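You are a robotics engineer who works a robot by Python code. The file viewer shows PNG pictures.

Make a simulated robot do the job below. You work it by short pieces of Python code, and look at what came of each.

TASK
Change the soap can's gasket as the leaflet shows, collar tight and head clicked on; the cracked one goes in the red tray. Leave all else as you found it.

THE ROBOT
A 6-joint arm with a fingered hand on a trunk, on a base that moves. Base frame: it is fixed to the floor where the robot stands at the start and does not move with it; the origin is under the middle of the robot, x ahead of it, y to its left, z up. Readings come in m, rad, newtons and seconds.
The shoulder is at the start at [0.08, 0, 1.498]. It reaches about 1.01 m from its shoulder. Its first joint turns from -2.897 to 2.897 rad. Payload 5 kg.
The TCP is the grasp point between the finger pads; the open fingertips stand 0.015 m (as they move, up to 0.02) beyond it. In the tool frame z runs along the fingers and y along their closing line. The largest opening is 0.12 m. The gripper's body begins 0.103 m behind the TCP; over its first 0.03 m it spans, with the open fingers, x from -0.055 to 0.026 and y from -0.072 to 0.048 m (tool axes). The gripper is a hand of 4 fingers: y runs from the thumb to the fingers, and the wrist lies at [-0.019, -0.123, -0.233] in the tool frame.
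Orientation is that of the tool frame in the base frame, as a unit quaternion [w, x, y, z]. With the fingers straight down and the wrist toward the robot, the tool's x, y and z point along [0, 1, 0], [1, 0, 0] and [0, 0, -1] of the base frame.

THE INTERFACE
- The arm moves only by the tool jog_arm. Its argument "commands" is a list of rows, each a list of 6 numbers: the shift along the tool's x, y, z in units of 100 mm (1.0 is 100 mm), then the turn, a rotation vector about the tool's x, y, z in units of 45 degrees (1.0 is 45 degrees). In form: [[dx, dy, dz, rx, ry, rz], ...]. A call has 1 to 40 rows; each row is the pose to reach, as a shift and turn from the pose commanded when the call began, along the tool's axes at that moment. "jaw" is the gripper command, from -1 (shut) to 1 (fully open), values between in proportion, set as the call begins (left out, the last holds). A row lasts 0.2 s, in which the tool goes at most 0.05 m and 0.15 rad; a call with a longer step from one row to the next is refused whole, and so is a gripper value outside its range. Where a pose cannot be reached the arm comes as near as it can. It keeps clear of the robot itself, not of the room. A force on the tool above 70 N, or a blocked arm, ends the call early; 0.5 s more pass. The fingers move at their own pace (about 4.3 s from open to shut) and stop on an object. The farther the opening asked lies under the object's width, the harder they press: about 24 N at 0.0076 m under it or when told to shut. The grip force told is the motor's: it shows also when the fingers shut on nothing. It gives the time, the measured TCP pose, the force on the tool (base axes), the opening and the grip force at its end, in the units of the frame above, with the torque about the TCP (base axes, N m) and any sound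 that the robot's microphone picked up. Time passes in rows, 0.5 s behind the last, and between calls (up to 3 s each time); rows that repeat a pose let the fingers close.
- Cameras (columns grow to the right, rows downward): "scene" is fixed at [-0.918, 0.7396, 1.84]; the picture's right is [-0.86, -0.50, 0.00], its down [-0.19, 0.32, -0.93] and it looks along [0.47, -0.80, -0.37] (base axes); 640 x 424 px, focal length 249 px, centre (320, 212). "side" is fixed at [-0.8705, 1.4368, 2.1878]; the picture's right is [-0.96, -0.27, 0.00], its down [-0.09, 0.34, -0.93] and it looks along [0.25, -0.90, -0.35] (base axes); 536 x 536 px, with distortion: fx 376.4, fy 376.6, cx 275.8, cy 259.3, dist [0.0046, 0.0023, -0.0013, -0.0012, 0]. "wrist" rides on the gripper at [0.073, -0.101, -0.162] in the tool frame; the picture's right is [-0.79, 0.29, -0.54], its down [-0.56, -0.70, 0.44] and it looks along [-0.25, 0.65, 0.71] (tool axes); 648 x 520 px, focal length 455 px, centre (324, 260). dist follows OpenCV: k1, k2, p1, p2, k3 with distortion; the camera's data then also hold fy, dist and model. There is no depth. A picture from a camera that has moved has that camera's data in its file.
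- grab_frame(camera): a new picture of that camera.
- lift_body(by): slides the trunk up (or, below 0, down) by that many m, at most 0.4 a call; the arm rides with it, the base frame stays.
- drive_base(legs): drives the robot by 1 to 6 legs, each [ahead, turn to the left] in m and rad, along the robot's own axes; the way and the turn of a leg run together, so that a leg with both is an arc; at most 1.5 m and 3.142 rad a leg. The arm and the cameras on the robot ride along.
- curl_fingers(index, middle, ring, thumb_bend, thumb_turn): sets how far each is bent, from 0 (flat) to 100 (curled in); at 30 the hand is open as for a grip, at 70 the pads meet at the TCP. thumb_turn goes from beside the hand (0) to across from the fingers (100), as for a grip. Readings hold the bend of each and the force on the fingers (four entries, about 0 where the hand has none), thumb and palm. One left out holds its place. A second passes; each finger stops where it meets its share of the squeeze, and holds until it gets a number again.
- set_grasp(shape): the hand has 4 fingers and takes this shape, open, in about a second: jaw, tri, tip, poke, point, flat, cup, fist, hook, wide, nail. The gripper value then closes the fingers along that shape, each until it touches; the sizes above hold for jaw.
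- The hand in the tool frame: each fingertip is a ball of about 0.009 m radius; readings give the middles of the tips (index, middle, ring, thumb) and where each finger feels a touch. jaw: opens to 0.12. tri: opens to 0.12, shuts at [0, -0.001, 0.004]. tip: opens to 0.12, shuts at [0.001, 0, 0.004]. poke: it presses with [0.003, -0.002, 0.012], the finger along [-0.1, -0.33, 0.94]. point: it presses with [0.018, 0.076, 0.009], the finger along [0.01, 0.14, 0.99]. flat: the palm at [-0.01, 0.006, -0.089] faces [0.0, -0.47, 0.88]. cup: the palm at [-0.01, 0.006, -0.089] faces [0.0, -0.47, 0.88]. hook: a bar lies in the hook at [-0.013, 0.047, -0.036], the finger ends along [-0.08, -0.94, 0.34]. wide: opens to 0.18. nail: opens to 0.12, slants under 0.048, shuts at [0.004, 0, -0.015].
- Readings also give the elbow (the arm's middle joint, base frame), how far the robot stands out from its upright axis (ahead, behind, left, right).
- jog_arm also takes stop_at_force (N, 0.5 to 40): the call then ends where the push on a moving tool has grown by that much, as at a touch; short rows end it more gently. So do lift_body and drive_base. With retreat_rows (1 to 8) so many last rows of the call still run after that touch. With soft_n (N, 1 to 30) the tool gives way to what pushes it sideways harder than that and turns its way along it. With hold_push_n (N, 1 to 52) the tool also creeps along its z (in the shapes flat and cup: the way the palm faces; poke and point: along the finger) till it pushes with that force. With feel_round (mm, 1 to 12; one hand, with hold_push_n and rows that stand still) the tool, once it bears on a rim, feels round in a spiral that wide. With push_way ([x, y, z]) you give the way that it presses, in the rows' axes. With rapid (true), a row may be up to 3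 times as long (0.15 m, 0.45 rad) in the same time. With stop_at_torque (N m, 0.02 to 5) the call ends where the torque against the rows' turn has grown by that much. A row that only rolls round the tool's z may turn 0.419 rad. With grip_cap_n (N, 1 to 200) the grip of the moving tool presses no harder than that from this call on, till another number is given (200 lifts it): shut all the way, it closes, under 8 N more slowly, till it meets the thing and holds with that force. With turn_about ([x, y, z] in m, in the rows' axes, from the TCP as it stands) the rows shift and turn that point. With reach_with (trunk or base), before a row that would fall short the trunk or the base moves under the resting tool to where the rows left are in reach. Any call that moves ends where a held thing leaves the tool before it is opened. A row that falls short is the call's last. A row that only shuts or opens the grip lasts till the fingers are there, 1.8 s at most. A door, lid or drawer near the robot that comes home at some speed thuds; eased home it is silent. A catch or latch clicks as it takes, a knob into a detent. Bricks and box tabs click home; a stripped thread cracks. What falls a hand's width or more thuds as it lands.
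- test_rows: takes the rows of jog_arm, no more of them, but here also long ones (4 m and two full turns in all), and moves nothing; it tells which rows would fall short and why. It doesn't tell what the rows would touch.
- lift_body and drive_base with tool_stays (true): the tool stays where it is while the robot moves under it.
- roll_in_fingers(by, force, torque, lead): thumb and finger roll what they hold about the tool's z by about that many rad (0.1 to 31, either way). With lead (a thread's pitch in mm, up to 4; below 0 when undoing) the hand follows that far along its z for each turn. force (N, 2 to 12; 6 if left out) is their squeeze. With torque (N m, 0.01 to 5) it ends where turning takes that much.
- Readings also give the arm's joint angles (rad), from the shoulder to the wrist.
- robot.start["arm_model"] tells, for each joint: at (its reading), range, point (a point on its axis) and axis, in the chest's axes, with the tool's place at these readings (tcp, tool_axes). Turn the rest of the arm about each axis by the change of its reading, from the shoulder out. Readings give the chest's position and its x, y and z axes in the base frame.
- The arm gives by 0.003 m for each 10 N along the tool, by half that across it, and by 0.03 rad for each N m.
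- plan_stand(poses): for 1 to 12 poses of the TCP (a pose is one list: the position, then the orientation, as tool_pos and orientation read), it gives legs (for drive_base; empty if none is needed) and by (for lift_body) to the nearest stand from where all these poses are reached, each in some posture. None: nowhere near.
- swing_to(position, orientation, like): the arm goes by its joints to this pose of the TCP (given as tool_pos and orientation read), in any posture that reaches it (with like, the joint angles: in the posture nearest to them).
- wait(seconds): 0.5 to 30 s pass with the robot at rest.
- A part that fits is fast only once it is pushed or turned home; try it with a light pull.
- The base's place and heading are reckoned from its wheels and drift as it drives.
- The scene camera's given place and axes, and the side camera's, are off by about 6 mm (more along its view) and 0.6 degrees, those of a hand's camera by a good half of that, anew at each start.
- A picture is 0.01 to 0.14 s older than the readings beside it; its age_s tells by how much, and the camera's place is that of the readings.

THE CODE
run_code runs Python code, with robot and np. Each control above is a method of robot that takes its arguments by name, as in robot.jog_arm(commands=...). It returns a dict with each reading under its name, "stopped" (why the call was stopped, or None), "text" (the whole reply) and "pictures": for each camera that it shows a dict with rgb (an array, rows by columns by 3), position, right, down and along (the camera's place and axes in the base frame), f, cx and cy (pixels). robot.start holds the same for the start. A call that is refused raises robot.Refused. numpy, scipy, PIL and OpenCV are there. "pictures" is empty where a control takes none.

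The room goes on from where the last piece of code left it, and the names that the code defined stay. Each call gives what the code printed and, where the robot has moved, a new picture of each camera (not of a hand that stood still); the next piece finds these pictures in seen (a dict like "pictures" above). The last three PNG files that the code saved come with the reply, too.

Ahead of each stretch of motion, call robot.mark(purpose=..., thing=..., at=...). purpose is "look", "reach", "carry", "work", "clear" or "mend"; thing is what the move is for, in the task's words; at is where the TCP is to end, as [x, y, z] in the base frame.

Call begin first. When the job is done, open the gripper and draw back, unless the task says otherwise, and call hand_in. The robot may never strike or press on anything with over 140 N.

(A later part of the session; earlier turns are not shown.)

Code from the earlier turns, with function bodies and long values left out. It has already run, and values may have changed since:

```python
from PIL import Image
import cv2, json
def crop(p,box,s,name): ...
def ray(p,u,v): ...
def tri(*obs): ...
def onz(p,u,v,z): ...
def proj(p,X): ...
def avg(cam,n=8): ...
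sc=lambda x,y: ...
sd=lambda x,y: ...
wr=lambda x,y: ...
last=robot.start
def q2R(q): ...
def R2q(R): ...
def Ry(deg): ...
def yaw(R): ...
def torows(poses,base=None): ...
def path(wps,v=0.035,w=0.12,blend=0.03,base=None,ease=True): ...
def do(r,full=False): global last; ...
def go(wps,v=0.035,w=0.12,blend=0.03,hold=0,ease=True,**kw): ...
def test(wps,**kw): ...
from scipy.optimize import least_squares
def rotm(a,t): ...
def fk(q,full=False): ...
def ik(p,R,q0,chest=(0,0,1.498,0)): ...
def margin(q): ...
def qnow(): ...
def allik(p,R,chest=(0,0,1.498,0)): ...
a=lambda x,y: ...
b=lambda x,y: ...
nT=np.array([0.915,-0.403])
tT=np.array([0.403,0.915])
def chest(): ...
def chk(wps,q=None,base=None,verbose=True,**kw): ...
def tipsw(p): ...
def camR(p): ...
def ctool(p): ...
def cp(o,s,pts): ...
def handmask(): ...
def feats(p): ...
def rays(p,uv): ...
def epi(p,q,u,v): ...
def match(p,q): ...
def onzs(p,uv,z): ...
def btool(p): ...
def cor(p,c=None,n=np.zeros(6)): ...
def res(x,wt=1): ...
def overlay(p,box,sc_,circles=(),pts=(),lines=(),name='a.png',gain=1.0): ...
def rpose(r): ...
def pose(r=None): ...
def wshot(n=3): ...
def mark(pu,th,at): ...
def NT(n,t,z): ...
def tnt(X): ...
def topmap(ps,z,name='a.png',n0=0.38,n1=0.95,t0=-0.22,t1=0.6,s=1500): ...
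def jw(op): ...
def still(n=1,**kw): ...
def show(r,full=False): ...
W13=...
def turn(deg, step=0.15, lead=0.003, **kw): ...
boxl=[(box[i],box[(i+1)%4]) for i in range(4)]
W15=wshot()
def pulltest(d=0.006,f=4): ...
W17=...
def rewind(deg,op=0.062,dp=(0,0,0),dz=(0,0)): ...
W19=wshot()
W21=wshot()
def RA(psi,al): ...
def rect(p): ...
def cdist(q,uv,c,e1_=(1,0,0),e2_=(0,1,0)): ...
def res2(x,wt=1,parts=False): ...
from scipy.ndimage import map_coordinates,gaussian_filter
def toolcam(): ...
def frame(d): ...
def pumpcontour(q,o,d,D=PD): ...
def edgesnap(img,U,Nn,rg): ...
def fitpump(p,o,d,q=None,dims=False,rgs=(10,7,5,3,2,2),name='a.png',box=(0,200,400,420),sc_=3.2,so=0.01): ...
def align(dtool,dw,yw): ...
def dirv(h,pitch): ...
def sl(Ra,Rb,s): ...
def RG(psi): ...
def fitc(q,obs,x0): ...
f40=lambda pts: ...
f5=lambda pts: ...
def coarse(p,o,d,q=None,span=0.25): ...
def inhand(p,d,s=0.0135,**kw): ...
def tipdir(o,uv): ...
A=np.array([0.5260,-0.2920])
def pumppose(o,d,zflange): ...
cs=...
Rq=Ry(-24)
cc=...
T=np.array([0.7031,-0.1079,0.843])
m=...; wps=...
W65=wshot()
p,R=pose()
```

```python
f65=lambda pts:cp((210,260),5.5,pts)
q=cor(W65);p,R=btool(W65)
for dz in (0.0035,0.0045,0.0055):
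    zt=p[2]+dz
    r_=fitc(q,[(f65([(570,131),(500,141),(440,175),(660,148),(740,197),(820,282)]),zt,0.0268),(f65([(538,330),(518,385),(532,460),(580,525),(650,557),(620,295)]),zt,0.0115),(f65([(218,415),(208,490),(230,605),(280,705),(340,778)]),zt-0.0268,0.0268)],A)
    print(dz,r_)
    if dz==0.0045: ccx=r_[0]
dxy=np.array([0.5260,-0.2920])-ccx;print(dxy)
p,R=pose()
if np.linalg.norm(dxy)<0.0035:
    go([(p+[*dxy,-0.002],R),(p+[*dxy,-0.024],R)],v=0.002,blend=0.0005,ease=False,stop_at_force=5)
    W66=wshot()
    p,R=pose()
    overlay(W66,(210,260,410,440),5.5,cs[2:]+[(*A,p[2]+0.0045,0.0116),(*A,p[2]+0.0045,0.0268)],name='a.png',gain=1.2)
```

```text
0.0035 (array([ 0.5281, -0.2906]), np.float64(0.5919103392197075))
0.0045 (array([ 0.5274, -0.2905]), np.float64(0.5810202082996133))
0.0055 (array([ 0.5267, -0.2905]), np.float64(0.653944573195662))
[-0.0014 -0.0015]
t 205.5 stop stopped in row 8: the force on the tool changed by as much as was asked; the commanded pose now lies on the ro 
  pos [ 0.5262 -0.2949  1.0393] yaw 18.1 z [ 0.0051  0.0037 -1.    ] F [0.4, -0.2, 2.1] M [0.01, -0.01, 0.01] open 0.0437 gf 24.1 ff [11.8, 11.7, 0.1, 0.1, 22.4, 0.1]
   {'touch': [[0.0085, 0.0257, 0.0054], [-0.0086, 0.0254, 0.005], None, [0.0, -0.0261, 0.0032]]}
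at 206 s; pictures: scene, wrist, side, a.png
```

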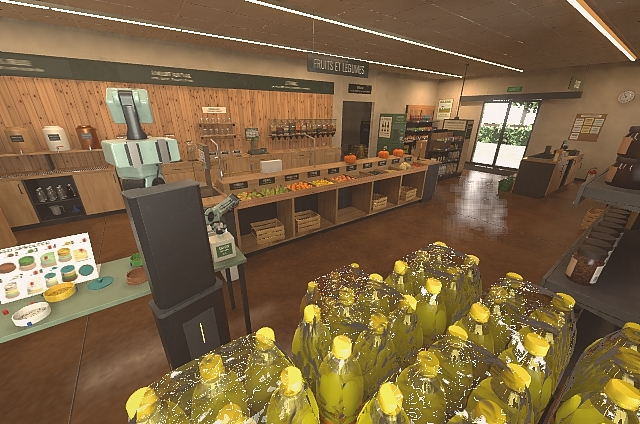

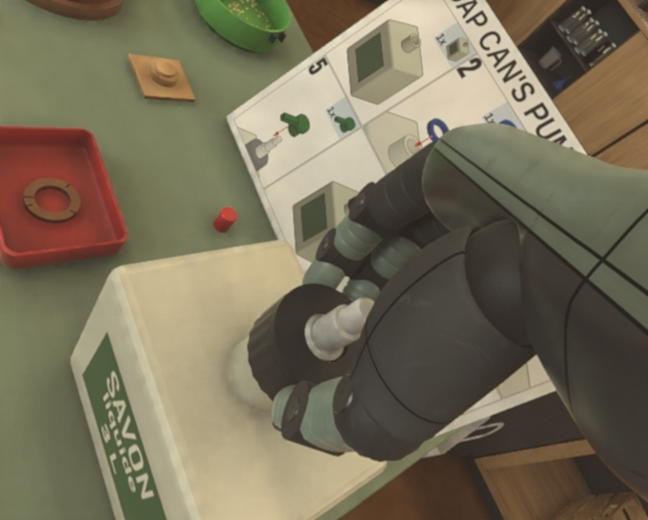

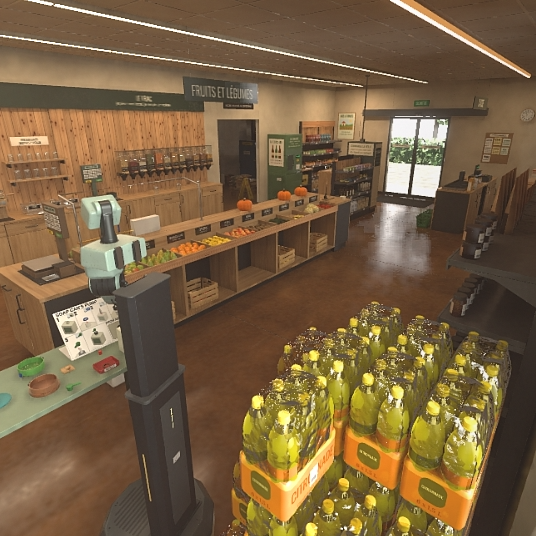

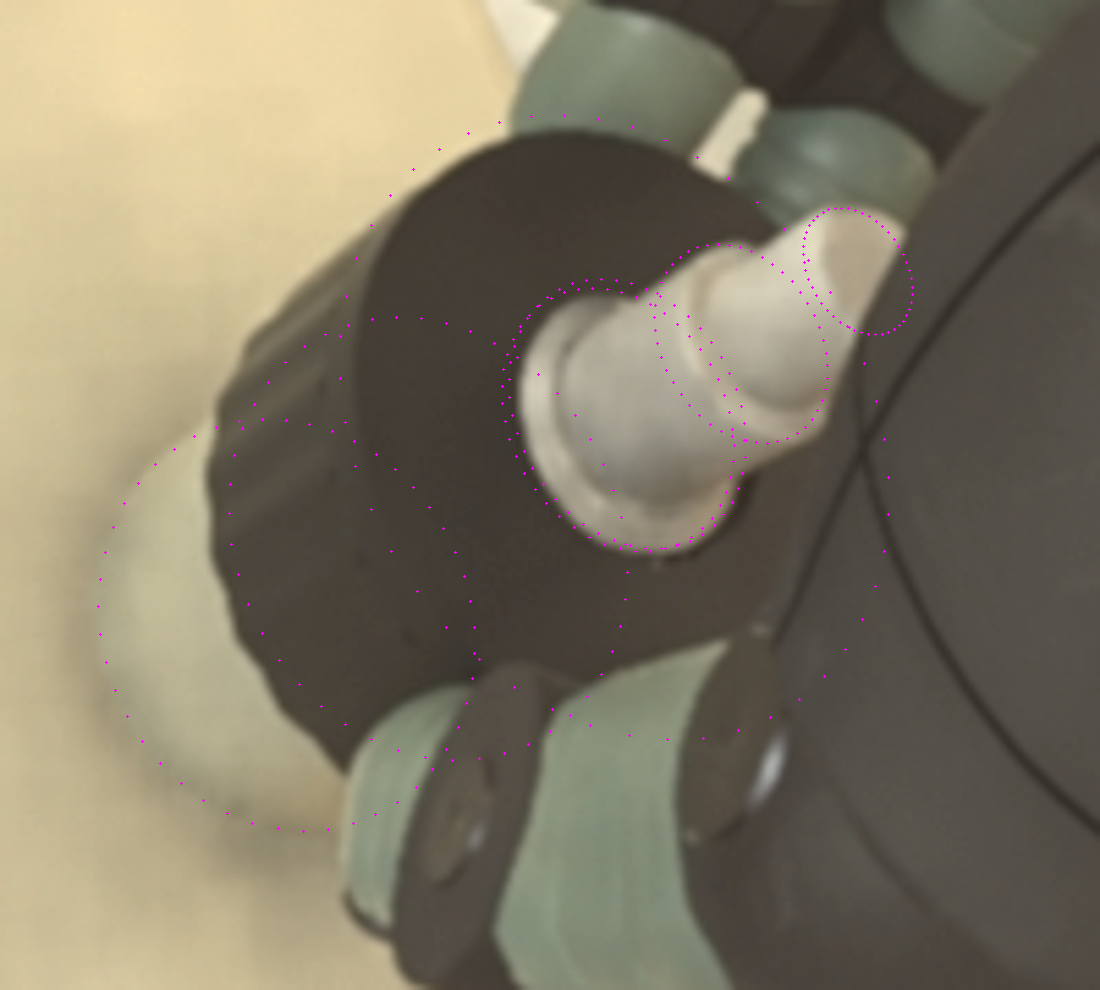

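```python
def autoc(W,q,circles,x0,rgs=(5,3,2,2),thr=2.0,viz=None):
    """circles: (z,r,a0,a1), angles from the side facing the camera; fits the common middle on edges"""
    img=gaussian_filter(W['rgb'].astype(float),(0.8,0.8,0));x=np.array(x0,float)
    a_c=np.arctan2(*(q['position'][:2]-x)[::-1])
    def pts(x):
        P_=[];T_=[]
        for z,r,a0,a1 in circles:
            a=a_c+np.radians(np.linspace(a0,a1,max(int(abs(a1-a0)/4),3)))
            P_.append(np.c_[x[0]+r*np.cos(a),x[1]+r*np.sin(a),np.full(len(a),z)]);T_.append(np.c_[-np.sin(a),np.cos(a),0*a])
        return np.vstack(P_),np.vstack(T_)
    for rg in rgs:
        P_,T_=pts(x);U=proj(q,P_);Tn=proj(q,P_+1e-4*T_)-U;Tn/=np.linalg.norm(Tn,axis=1)[:,None];Nn=np.c_[Tn[:,1],-Tn[:,0]]
        E,ok=edgesnap(img*5/thr,U,Nn,rg)
        s=least_squares(lambda x:((proj(q,pts(x)[0])-E)*Nn).sum(1)[ok],x,x_scale=0.001,loss='cauchy',f_scale=0.5);x=s.x
    if viz is not None: viz.extend(list(pts(x)[0][ok]))
    return x,int(ok.sum()),float(np.median(abs(s.fun)))
def canfit(W,q,x0=(0,0,0),viz=None):
    """middle and turn of the can from its far top edges"""
    img=gaussian_filter(W['rgb'].astype(float),(0.8,0.8,0));hm=handmask();cv2.circle(hm,(300,340),75,0,-1)
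    def pts(x):
        Rz=rotm([0,0,1],x[2]);P_=[];T_=[]
        for nrm,tg,h,l in [(nT,tT,0.0545,0.066),(-nT,tT,0.0545,0.066),(tT,nT,0.0745,0.046),(-tT,nT,0.0745,0.046)]:
            if (q['position'][:2]-A)@nrm<h: z=0.9795
            else: z=0.8215
            for s in np.linspace(-l,l,24): P_.append(np.r_[A+x[:2],z]+Rz@np.r_[nrm*h+tg*s,0]);T_.append(Rz@np.r_[tg,0])
        return np.array(P_),np.array(T_)
    x=np.array(x0,float)
    for rg in (5,3,2,2):
        P_,T_=pts(x);U=proj(q,P_);Tn=proj(q,P_+1e-4*T_)-U;Tn/=np.linalg.norm(Tn,axis=1)[:,None];Nn=np.c_[Tn[:,1],-Tn[:,0]]
        E,ok=edgesnap(img,U,Nn,rg);ok&=hm[np.clip(U[:,1].astype(int),0,519),np.clip(U[:,0].astype(int),0,647)]>0
        s=least_squares(lambda x:((proj(q,pts(x)[0])-E)*Nn).sum(1)[ok],x,x_scale=[0.001,0.001,0.01],loss='cauchy',f_scale=0.5);x=s.x
    if viz is not None: viz.extend(list(pts(x)[0][ok]))
    return A+x[:2],np.degrees(x[2]),int(ok.sum()),float(np.median(abs(s.fun)))
for nm,W,zt in [('W15',W15,1.0248+0.004*167/360),('W17',W17,1.0248+0.004*334/360),('W19',W19,1.0248+0.004*501/360),('W21',W21,1.0248+0.004*661/360),('W65',W65,btool(W65)[0][2]+0.0045),('W66',W66,btool(W66)[0][2]+0.0045)]:
    q=cor(W);viz=[]
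    cb=autoc(W,q,[(zt-0.0268,0.0266,-85,5)],A,viz=viz,thr=5);ctp=autoc(W,q,[(zt,0.0268,-160,-105)],A,viz=viz,thr=5);nb=autoc(W,q,[(0.981,0.0212,-40,20)],A,viz=viz,thr=1);cf=canfit(W,q,viz=viz)
    print(nm,'zt %.4f'%zt,'can',cf,'\n   bottom-can',(cb[0]-cf[0])*1000,'top-can',(ctp[0]-cf[0])*1000,'neck-can',(nb[0]-cf[0])*1000)
overlay(W66,(50,220,410,520),3.3,pts=viz)
```

```text
W15 zt 1.0267 can (array([ 0.5281, -0.2902]), np.float64(0.7424919274146335), 42, 0.006565611196695861) 
   bottom-can [-2.7629 -1.9827] top-can [-2.0303 -2.4203] neck-can [-2.3459 -1.9694]
W17 zt 1.0285 can (array([ 0.5285, -0.2892]), np.float64(1.0337969568284884), 44, 0.019568223496253787) 
   bottom-can [-2.7132 -1.9163] top-can [-1.8505 -2.3386] neck-can [-2.447  -2.1133]
W19 zt 1.0304 can (array([ 0.5292, -0.2896]), np.float64(1.5268084646931577), 44, 0.0462036535607085) 
   bottom-can [-3.5513 -1.8092] top-can [-3.1072 -2.1689] neck-can [-3.2393 -2.2846]
W21 zt 1.0321 can (array([ 0.5284, -0.2891]), np.float64(1.7152216068574015), 45, 0.017535231878097763) 
   bottom-can [-2.3739 -2.5926] top-can [-1.9423 -2.8538] neck-can [-4.7824 -6.1634]
W65 zt 1.0515 can (array([ 0.5276, -0.2893]), np.float64(0.4305828779253064), 44, 0.009753001863037106) 
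   bottom-can [-4.025  -2.6628] top-can [-0.1473 -1.3486] neck-can [-2.0795 -2.5068]
W66 zt 1.0433 can (array([ 0.5286, -0.2895]), np.float64(0.4539599593128245), 45, 0.022697669224567195) 
   bottom-can [-2.558  -3.8999] top-can [-2.3186 -4.066 ] neck-can [-4.4213 -5.2711]
at 206 s; pictures: a.png
```

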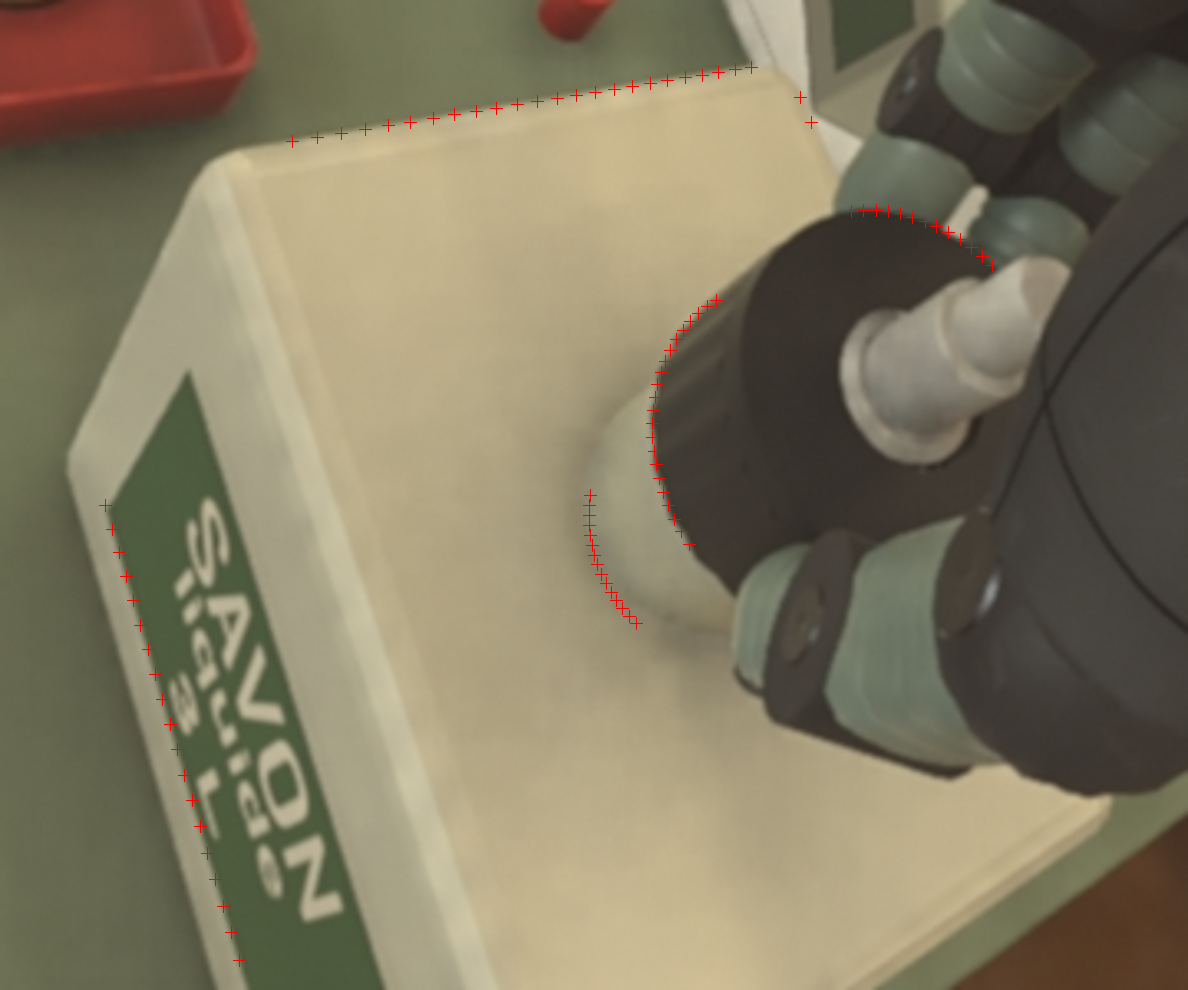

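```python
def collaroff(W,dz=0.0045):
    q=cor(W);zt=btool(W)[0][2]+dz
    cb=autoc(W,q,[(zt-0.0268,0.0266,-85,5)],A,thr=5);ctp=autoc(W,q,[(zt,0.0268,-160,-105)],A,thr=5);cf=canfit(W,q)
    print('zt %.4f'%zt,'bottom',(cb[0]-cf[0])*1000-[-2.8,-2.0],'top',(ctp[0]-cf[0])*1000-[-2.2,-2.4],'abs',(cb[0]-A)*1000,(ctp[0]-A)*1000)
p,R=pose()
ps=[(p+[0,0.0008,0.0006],R),(p+[0,0.0015,0.0006],R)]+[(p+[0,0.0015,-0.0015*i],R) for i in range(1,11)]
do(robot.jog_arm(commands=torows(ps),stop_at_force=5))
W67=wshot();collaroff(W67)
p,R=pose()
overlay(W67,(210,260,410,440),5.5,cs[2:]+[(*A,p[2]+0.0045,0.0116),(*A,p[2]+0.0045,0.0268)],name='a.png',gain=1.2)
```

```text
t 208.4 stop stopped in row 12: the force on the tool changed by as much as was asked; the commanded pose now lies on the r 
  pos [ 0.5266 -0.2933  1.0284] yaw 18.1 z [ 0.0095  0.003  -1.    ] F [0.1, -0.3, -0.6] M [0.06, -0.19, 0.02] open 0.0434 gf 24.2 ff [12.4, 12.3, 0.0, 0.0, 23.4, 0.0]
   {'touch': [[0.0093, 0.0261, 0.0047], [-0.0089, 0.0252, 0.0053], None, [0.0004, -0.0261, 0.002]]}
zt 1.0328 bottom [0.4076 0.1624] top [0.0435 0.4931] abs [0.0392 0.0359] [ 0.2751 -0.0335]
at 208 s; pictures: scene, wrist, side, a.png
```

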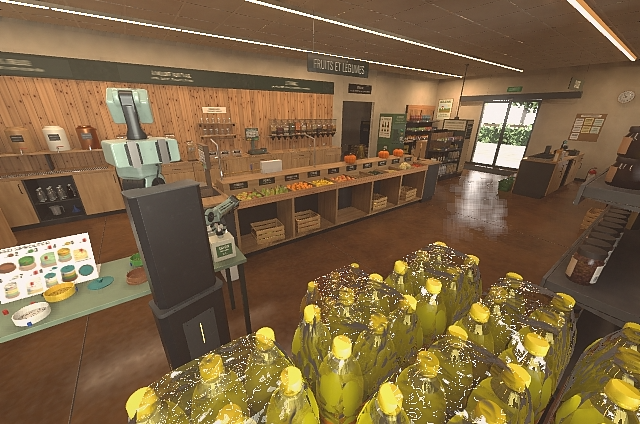

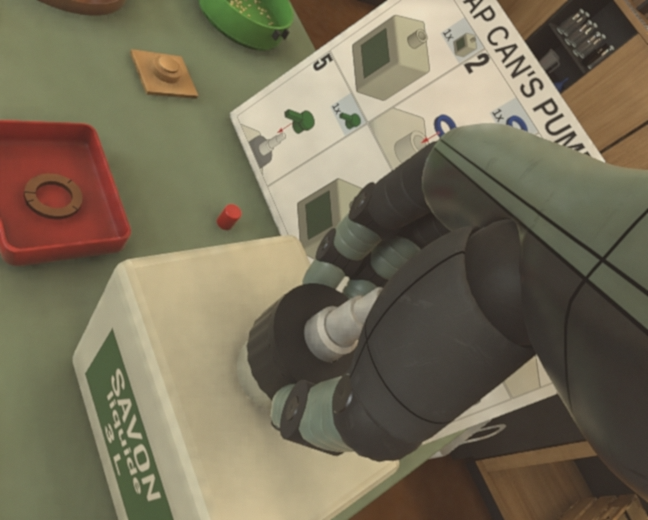

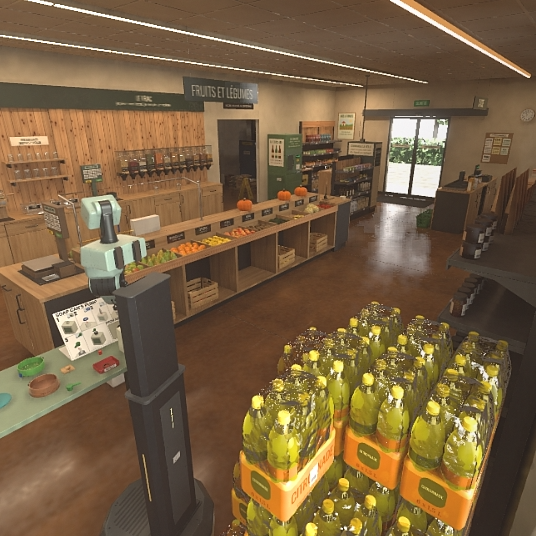

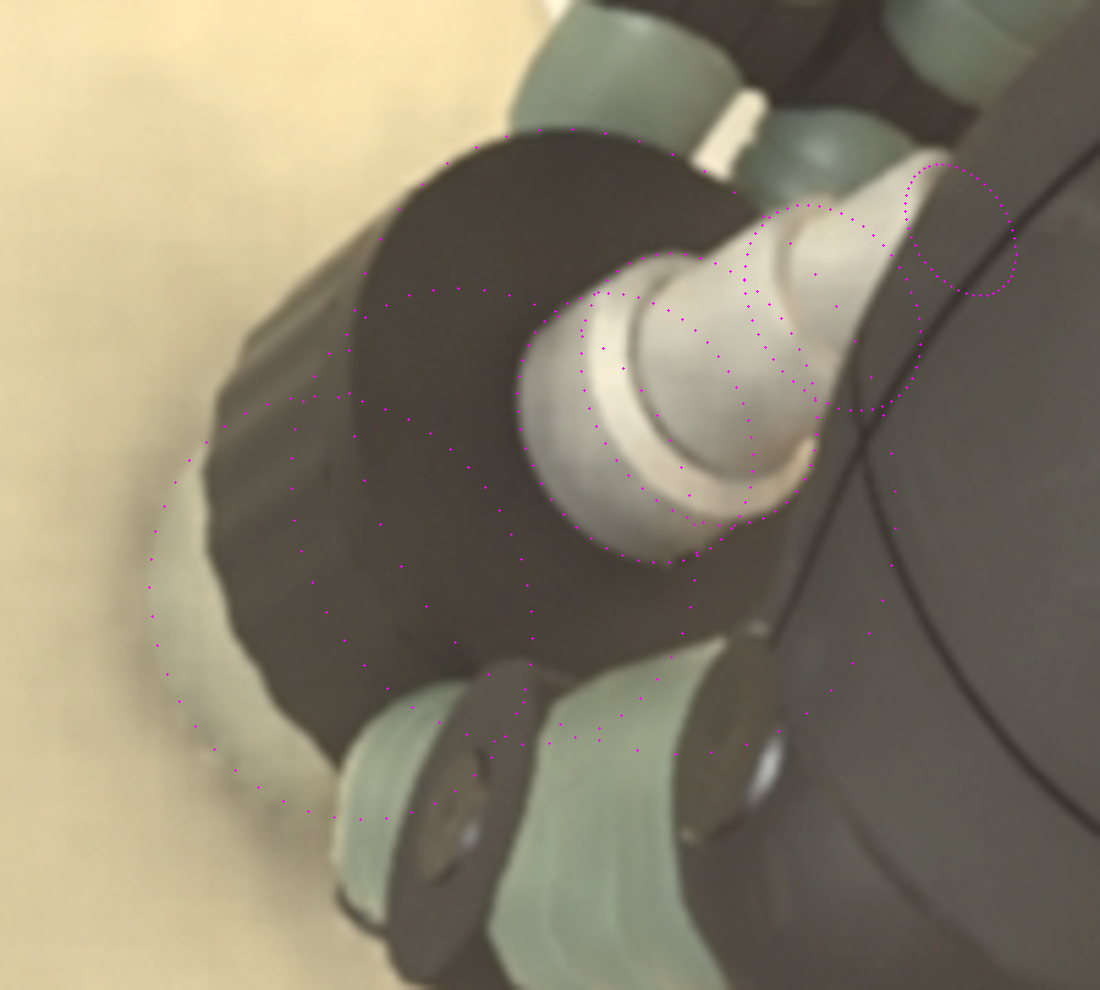

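```python
mark('work','collar',(*A,1.0205))
turn(-165,step=0.2,lead=0.004,stop_at_torque=0.4,hold_push_n=3);done=165
W68=wshot()
p,R=pose()
overlay(W68,(210,260,410,440),5.5,cs[2:]+[(*A,p[2]+0.0045,0.0116),(*A,p[2]+0.0045,0.0268)],name='a.png',gain=1.2)
```

```text
t 211.8 stop  
  pos [ 0.526  -0.2924  1.0267] yaw -147.1 z [-0.0011 -0.0062 -1.    ] F [-0.8, 1.7, 1.7] M [-0.12, 0.2, 0.06] open 0.0431 gf 23.7 ff [11.4, 13.1, 0.0, 0.0, 24.6, 0.0]
   {'touch': [[0.0084, 0.0245, 0.0057], [-0.0102, 0.0251, 0.0051], None, [-0.0008, -0.0274, 0.0021]]}
at 212 s; pictures: scene, wrist, side, a.png
```

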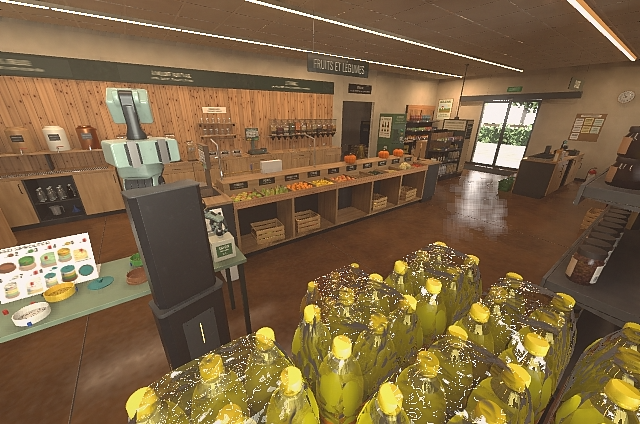

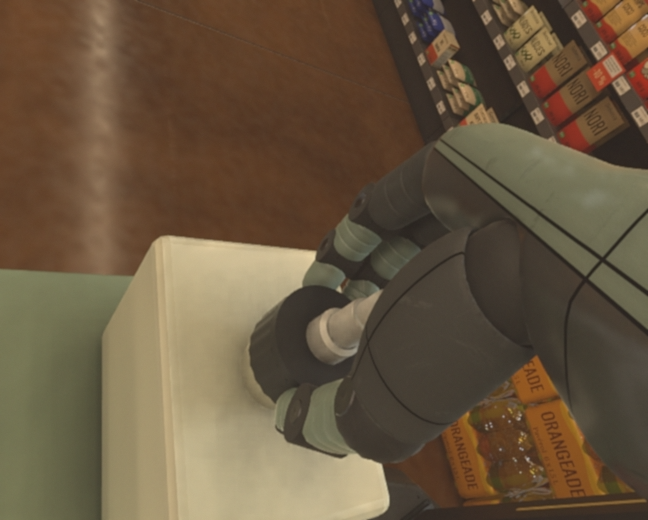

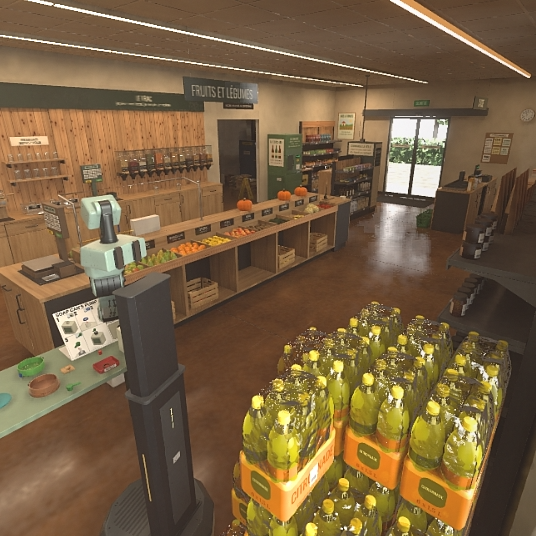

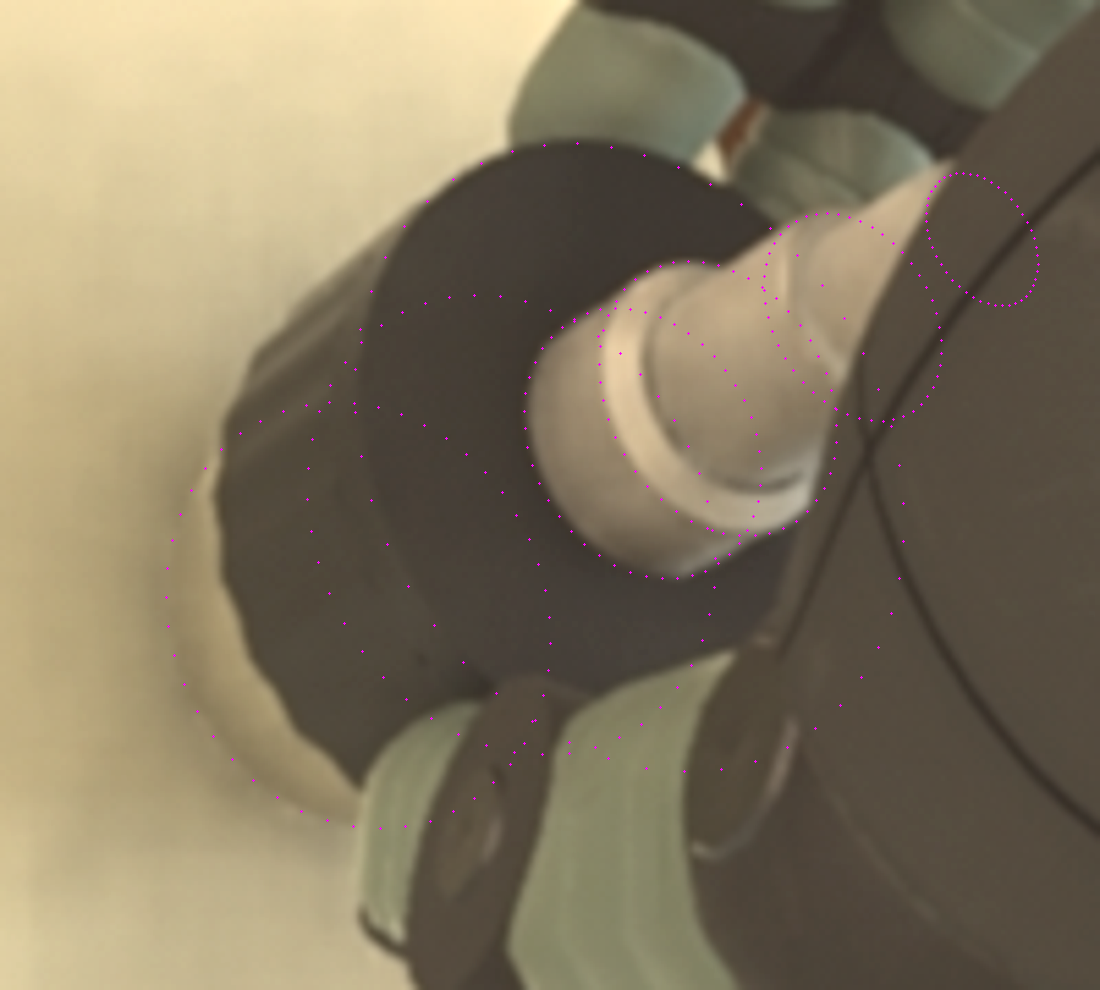

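```python
Wk=[]
for k in range(3):
    rewind(165,**(dict(dz=(-0.003,0.002)) if k==0 else {}))
    r=turn(-165,step=0.25 if k<2 else 0.2,lead=0.004,stop_at_torque=0.35)
    Wk.append(wshot())
    if r['stopped'] or np.linalg.norm(r['ft_force'])>10: break
    done+=165
p,R=pose();print(done)
overlay(Wk[-1],(210,260,410,440),5.5,cs[2:]+[(*A,1.0248,0.0116),(*A,1.0248,0.0268)],name='a.png',gain=1.2)
```

```text
t 213.4 stop  
  pos [ 0.5273 -0.2925  1.0252] yaw -147.0 z [ 0.0008 -0.0027 -1.    ] F [0.5, 1.1, -0.1] M [0.01, 0.03, 0.02] open 0.0621 gf 0.1 ff [0.1, 0.0, 0.0, 0.1, 0.1, 0.1]
   {'mean force': [-0.49, 0.54, 0.81]}
t 216.4 stop  
  pos [ 0.5269 -0.2912  1.026 ] yaw 18.1 z [-0.0028 -0.0004 -1.    ] F [0.3, 1.0, 0.1] M [-0.03, -0.03, -0.02] open 0.0619 gf 0.1 ff [0.0, 0.1, 0.0, 0.0, 0.1, 0.0]
t 217.9 stop  
  pos [ 0.5257 -0.2916  1.026 ] yaw 18.1 z [-0.0032  0.0024 -1.    ] F [0.0, 1.0, 0.1] M [0.03, -0.03, 0.04] open 0.0436 gf 23.9 ff [10.5, 10.1, 0.0, 0.1, 22.4, 0.1]
   {'mean force': [0.28, 0.35, -0.19], 'touch': [[0.0089, 0.0251, 0.0052], [-0.0091, 0.0251, 0.0047], None, [0.0001, -0.0263, 0.003]]}
t 220.8 stop  
  pos [ 0.5257 -0.2926  1.0241] yaw -147.4 z [-0.0002 -0.0045 -1.    ] F [-0.5, 2.7, -0.6] M [0.03, -0.02, 0.04] open 0.0421 gf 24.0 ff [10.0, 12.3, 0.1, 0.0, 23.9, 0.0]
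   {'touch': [[0.0089, 0.0247, 0.005], [-0.0085, 0.0255, 0.0055], None, [-0.001, -0.0267, 0.0035]]}
t 222.2 stop  
  pos [ 0.5257 -0.2927  1.0242] yaw -147.2 z [-0.0026  0.0037 -1.    ] F [0.7, 0.2, -0.1] M [0.0, 0.02, -0.02] open 0.0614 gf 0.1 ff [0.0, 0.0, 0.1, 0.0, 0.0, 0.0]
   {'mean force': [-0.28, 0.69, -0.78]}
t 225.3 stop  
  pos [ 0.5254 -0.293   1.0236] yaw 18.1 z [ 0.0012  0.0016 -1.    ] F [-0.4, 0.1, 0.2] M [0.02, 0.0, 0.0] open 0.0616 gf 0.0 ff [0.0, 0.0, 0.0, 0.0, 0.1, 0.0]
t 226.8 stop  
  pos [ 0.5257 -0.2926  1.0236] yaw 18.0 z [-0.0016  0.0012 -1.    ] F [0.6, -0.2, 0.2] M [0.03, 0.0, 0.0] open 0.0442 gf 24.4 ff [11.3, 11.3, 0.1, 0.1, 23.1, 0.0]
   {'mean force': [0.36, 0.08, -0.12], 'touch': [[0.0102, 0.025, 0.0038], [-0.009, 0.0252, 0.0044], None, [0.0009, -0.0272, 0.0032]]}
t 229.8 stop  
  pos [ 0.5257 -0.2928  1.0217] yaw -147.0 z [-0.0056 -0.0061 -1.    ] F [-0.4, 1.2, 0.1] M [0.04, 0.02, 0.04] open 0.0424 gf 24.1 ff [11.2, 12.1, 0.0, 0.0, 22.9, 0.0]
   {'touch': [[0.0093, 0.0233, 0.0048], [-0.0085, 0.0251, 0.0053], None, [-0.002, -0.0264, 0.0032]]}
t 231.4 stop  
  pos [ 0.5266 -0.2929  1.0207] yaw -147.0 z [-0.0054 -0.0016 -1.    ] F [-1.0, -0.1, 0.3] M [0.01, -0.01, -0.01] open 0.062 gf 0.0 ff [0.0, 0.1, 0.0, 0.1, 0.0, 0.1]
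   {'mean force': [-0.28, 0.22, -0.68]}
t 234.2 stop  
  pos [ 0.5258 -0.2918  1.0218] yaw 18.3 z [ 0.0007  0.0044 -1.    ] F [0.3, -0.5, 0.7] M [0.05, 0.01, 0.0] open 0.062 gf 0.0 ff [0.0, 0.0, 0.0, 0.0, 0.0, 0.1]
t 235.7 stop  
  pos [ 0.5267 -0.2922  1.0213] yaw 17.8 z [-0.0032  0.0024 -1.    ] F [0.2, -0.2, 0.1] M [-0.03, 0.05, 0.0] open 0.0449 gf 23.9 ff [11.2, 11.7, 0.0, 0.0, 23.0, 0.0]
   {'mean force': [0.17, -0.19, 0.06], 'touch': [[0.0095, 0.0252, 0.0033], [-0.0095, 0.0254, 0.004], None, [-0.0001, -0.0265, 0.0024]]}
t 239.2 stop  
  pos [ 0.5272 -0.2908  1.02  ] yaw -147.1 z [-0.0019 -0.0035 -1.    ] F [-2.0, 1.7, 0.3] M [0.02, -0.08, 0.05] open 0.0431 gf 24.4 ff [12.1, 12.0, 0.0, 0.1, 23.0, 0.0]
   {'touch': [[0.01, 0.0244, 0.0045], [-0.0089, 0.0253, 0.004], None, [-0.0016, -0.0267, 0.0045]]}
660
at 239 s; pictures: scene, wrist, side, a.png
```

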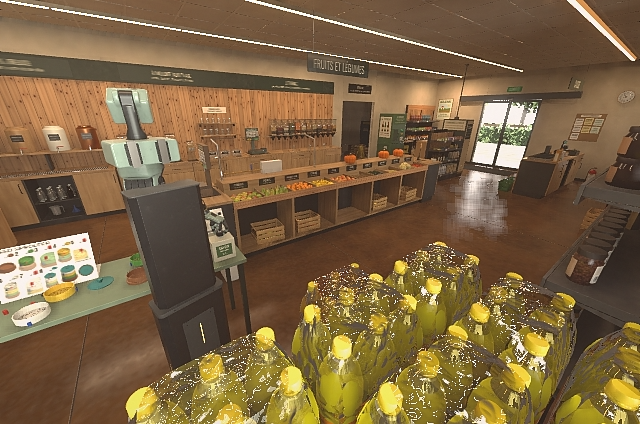

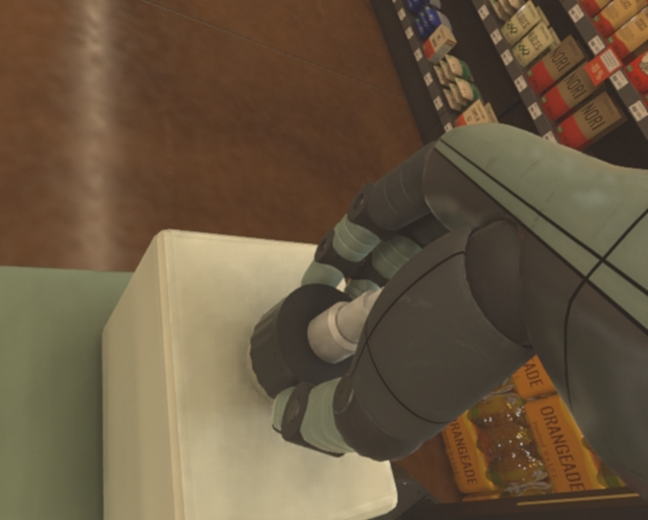

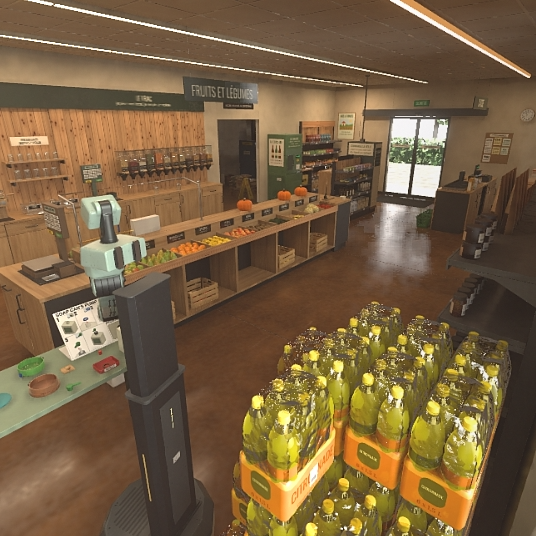

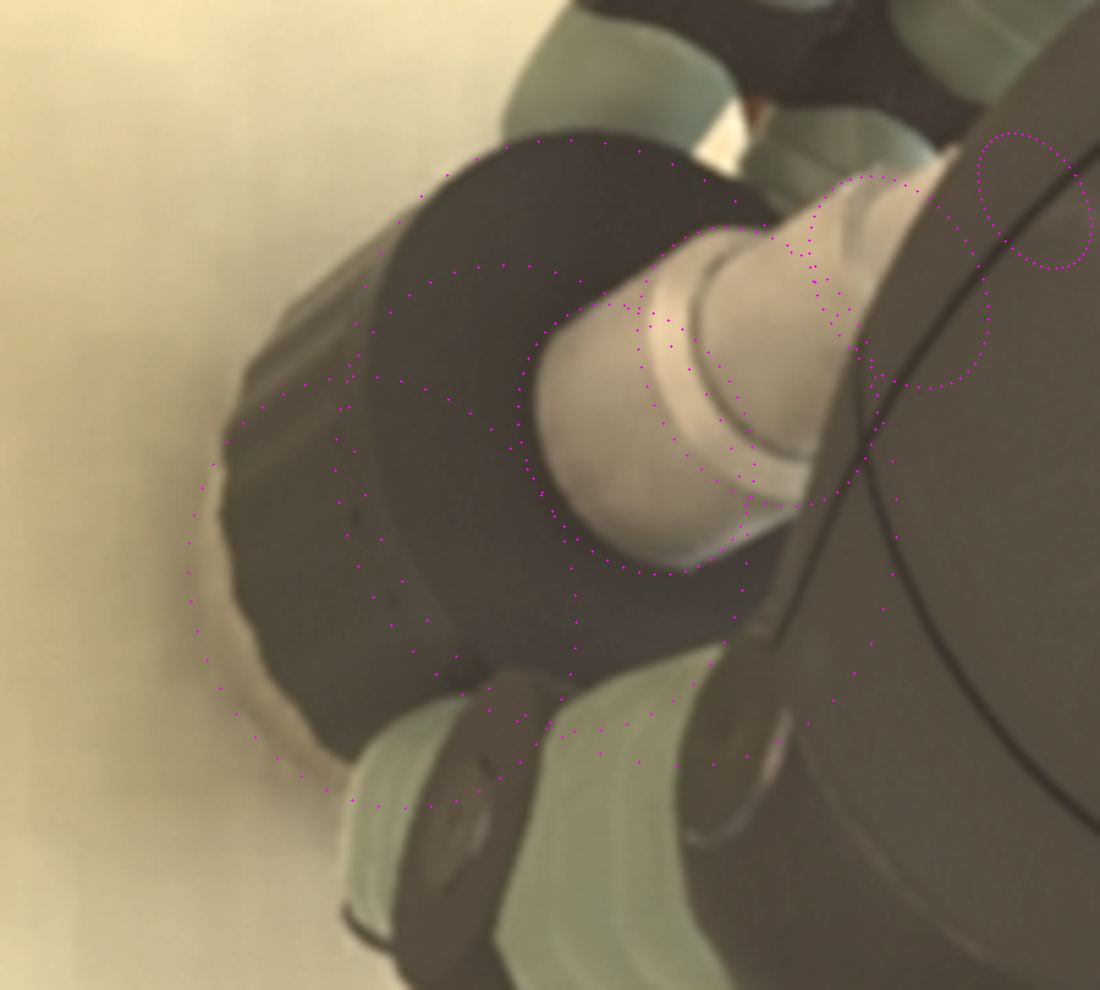

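```python
rewind(135)
W69=wshot();y0=yaw(pose()[1])
r=turn(-130,step=0.06,lead=0.004,stop_at_torque=0.35)
W70=wshot();print('turned',y0-yaw(pose()[1]),r['stopped'])
overlay(W69,(0,150,450,520),2.4,cs[2:],lines=boxl,name='b.png');overlay(W70,(0,150,450,520),2.4,cs[2:],lines=boxl,name='a.png')
```

```text
t 240.6 stop  
  pos [ 0.5272 -0.2913  1.0201] yaw -147.0 z [-0.0027 -0.0008 -1.    ] F [-0.1, -0.2, 0.6] M [-0.01, 0.02, 0.01] open 0.0617 gf 0.0 ff [0.0, 0.1, 0.0, 0.0, 0.0, 0.1]
   {'mean force': [-0.36, 0.83, -0.12]}
t 242.9 stop  
  pos [ 0.5267 -0.2923  1.0203] yaw -11.8 z [-0.0009 -0.0084 -1.    ] F [-1.5, -0.3, -0.1] M [0.02, -0.02, 0.01] open 0.0617 gf 0.0 ff [0.0, 0.0, 0.0, 0.0, 0.0, 0.0]
t 244.4 stop  
  pos [ 0.527  -0.2931  1.0201] yaw -12.0 z [-0.0003 -0.0028 -1.    ] F [0.6, 0.5, 0.7] M [0.02, 0.04, -0.03] open 0.0445 gf 24.0 ff [12.0, 9.2, 0.0, 0.0, 23.5, 0.0]
   {'mean force': [-0.17, 0.05, 0.05], 'touch': [[0.0099, 0.025, 0.0055], [-0.0097, 0.0252, 0.0041], None, [-0.0005, -0.026, 0.0026]]}
t 250.9 stop stopped in row 28: the torque grew by the amount asked; the commanded pose is now the measured one 
  pos [ 0.5258 -0.2935  1.0186] yaw -105.1 z [ 0. -0. -1.] F [0.3, 2.0, -0.7] M [0.02, 0.03, 0.31] open 0.0418 gf 24.0 ff [12.5, 10.6, 0.0, 0.0, 23.2, 0.0]
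   {'touch': [[0.0086, 0.0245, 0.0052], [-0.0089, 0.0252, 0.005], None, [-0.0031, -0.0265, 0.0033]]}
turned 93.04251865614195 stopped in row 28: the torque grew by the amount asked; the commanded pose is now the measured one
at 251 s; pictures: scene, wrist, side, b.png, a.png
```

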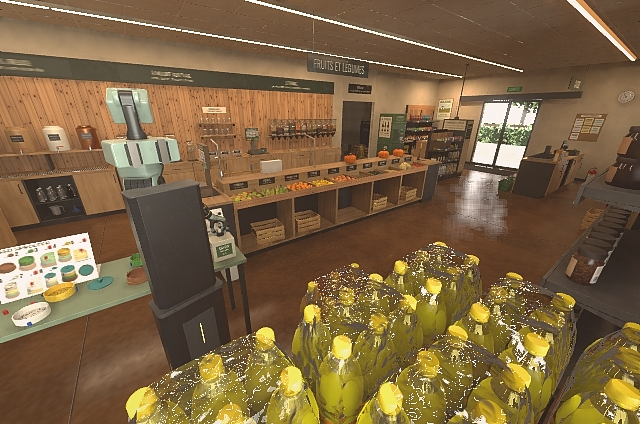

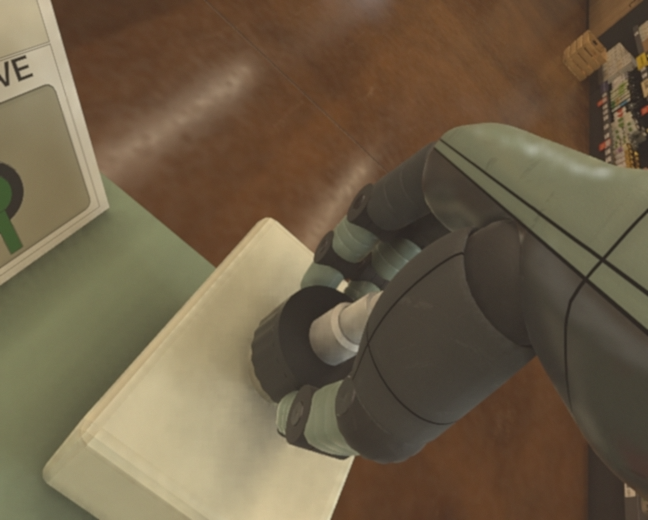

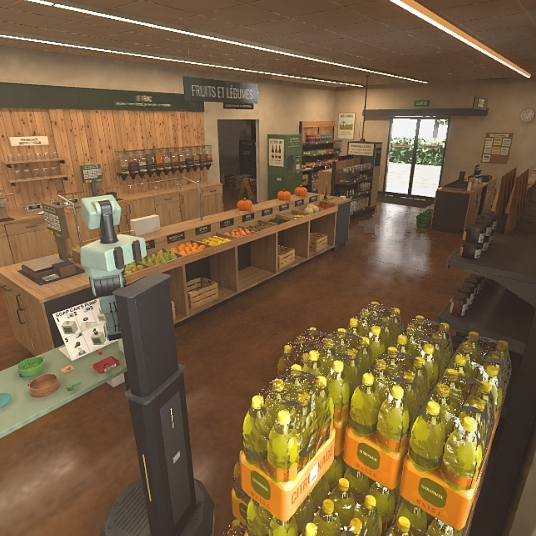

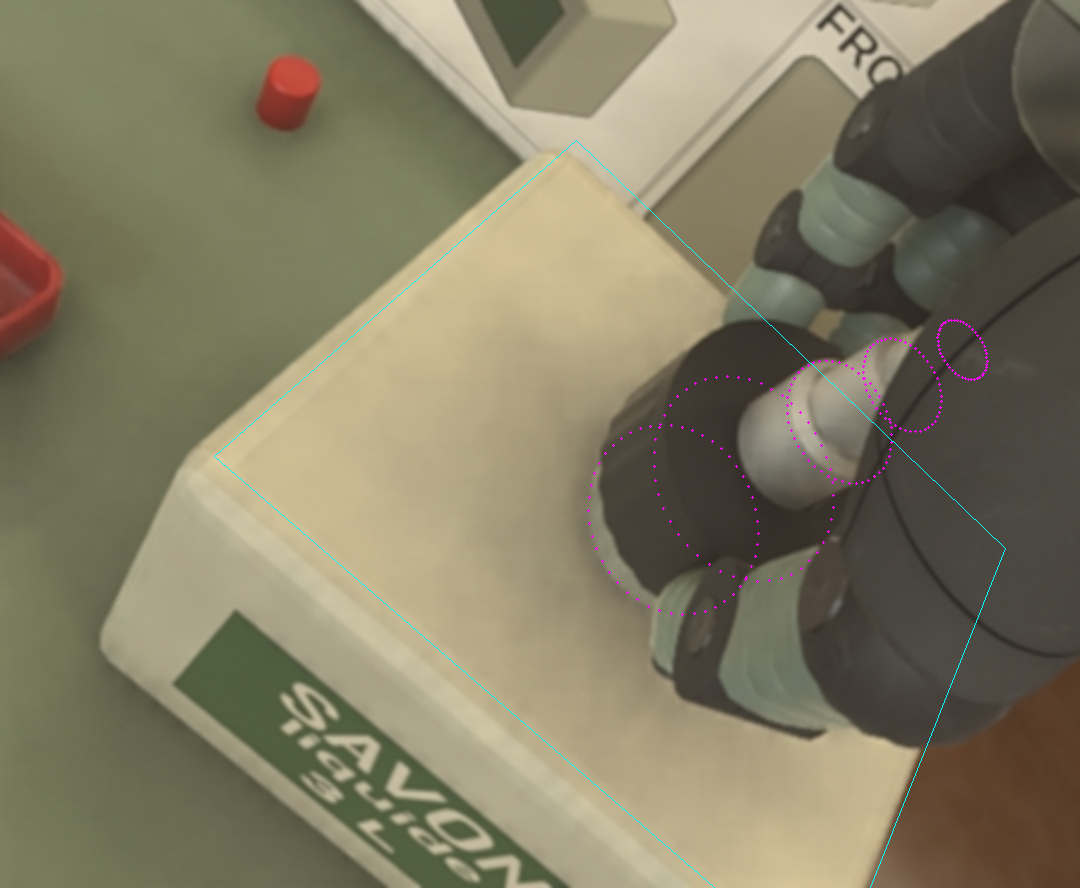

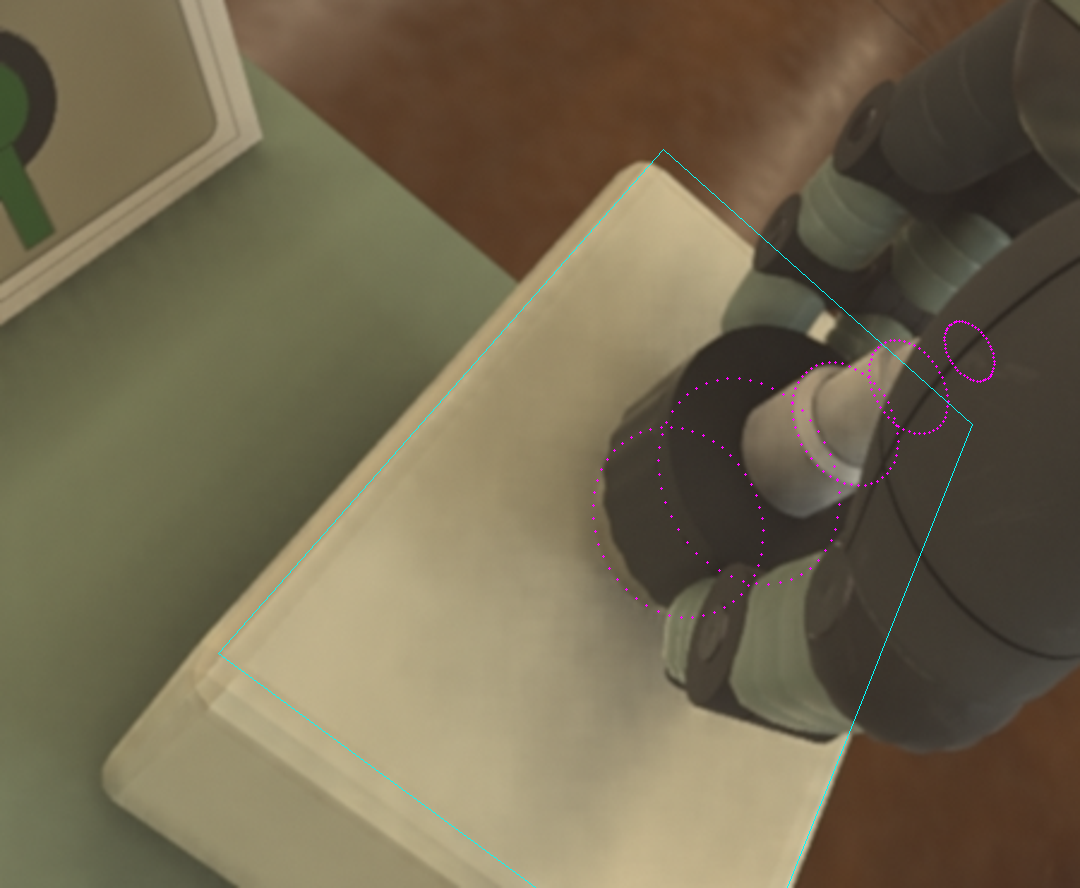

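```python
y0=yaw(pose()[1])
r=turn(-16,step=0.02,lead=0.004,stop_at_torque=0.22)
W71=wshot();print('turned',y0-yaw(pose()[1]),r['stopped'],last['fingertips'])
overlay(W71,(0,150,450,520),2.4,cs[2:],lines=boxl,name='a.png')
ims=[np.array(Image.fromarray(p['rgb']).crop((230,270,390,420)).resize((560,525),Image.BICUBIC)) for p in (W13,W70,W71)]
Image.fromarray(np.clip(np.hstack(ims[:3])*1.5,0,255).astype(np.uint8)).save('b.png')
```

```text
t 253.1 stop stopped in row 6: the torque grew by the amount asked; the commanded pose is now the measured one 
  pos [ 0.5255 -0.2935  1.0184] yaw -108.6 z [-0.002   0.0003 -1.    ] F [-0.5, -0.2, 0.7] M [0.04, 0.0, 0.45] open 0.0419 gf 24.1 ff [13.2, 10.1, 0.0, 0.0, 21.2, 0.1]
   {'touch': [[0.0086, 0.024, 0.0037], [-0.0084, 0.0247, 0.005], None, [-0.0018, -0.0273, 0.0051]]}
turned 3.5815964175438495 stopped in row 6: the torque grew by the amount asked; the commanded pose is now the measured one [[0.0107, 0.0302, 0.0045], [-0.0119, 0.0303, 0.0044], [-0.0338, -0.0055, -0.078], [-0.0011, -0.0341, 0.0044]]
at 253 s; pictures: scene, wrist, side, a.png, b.png
```

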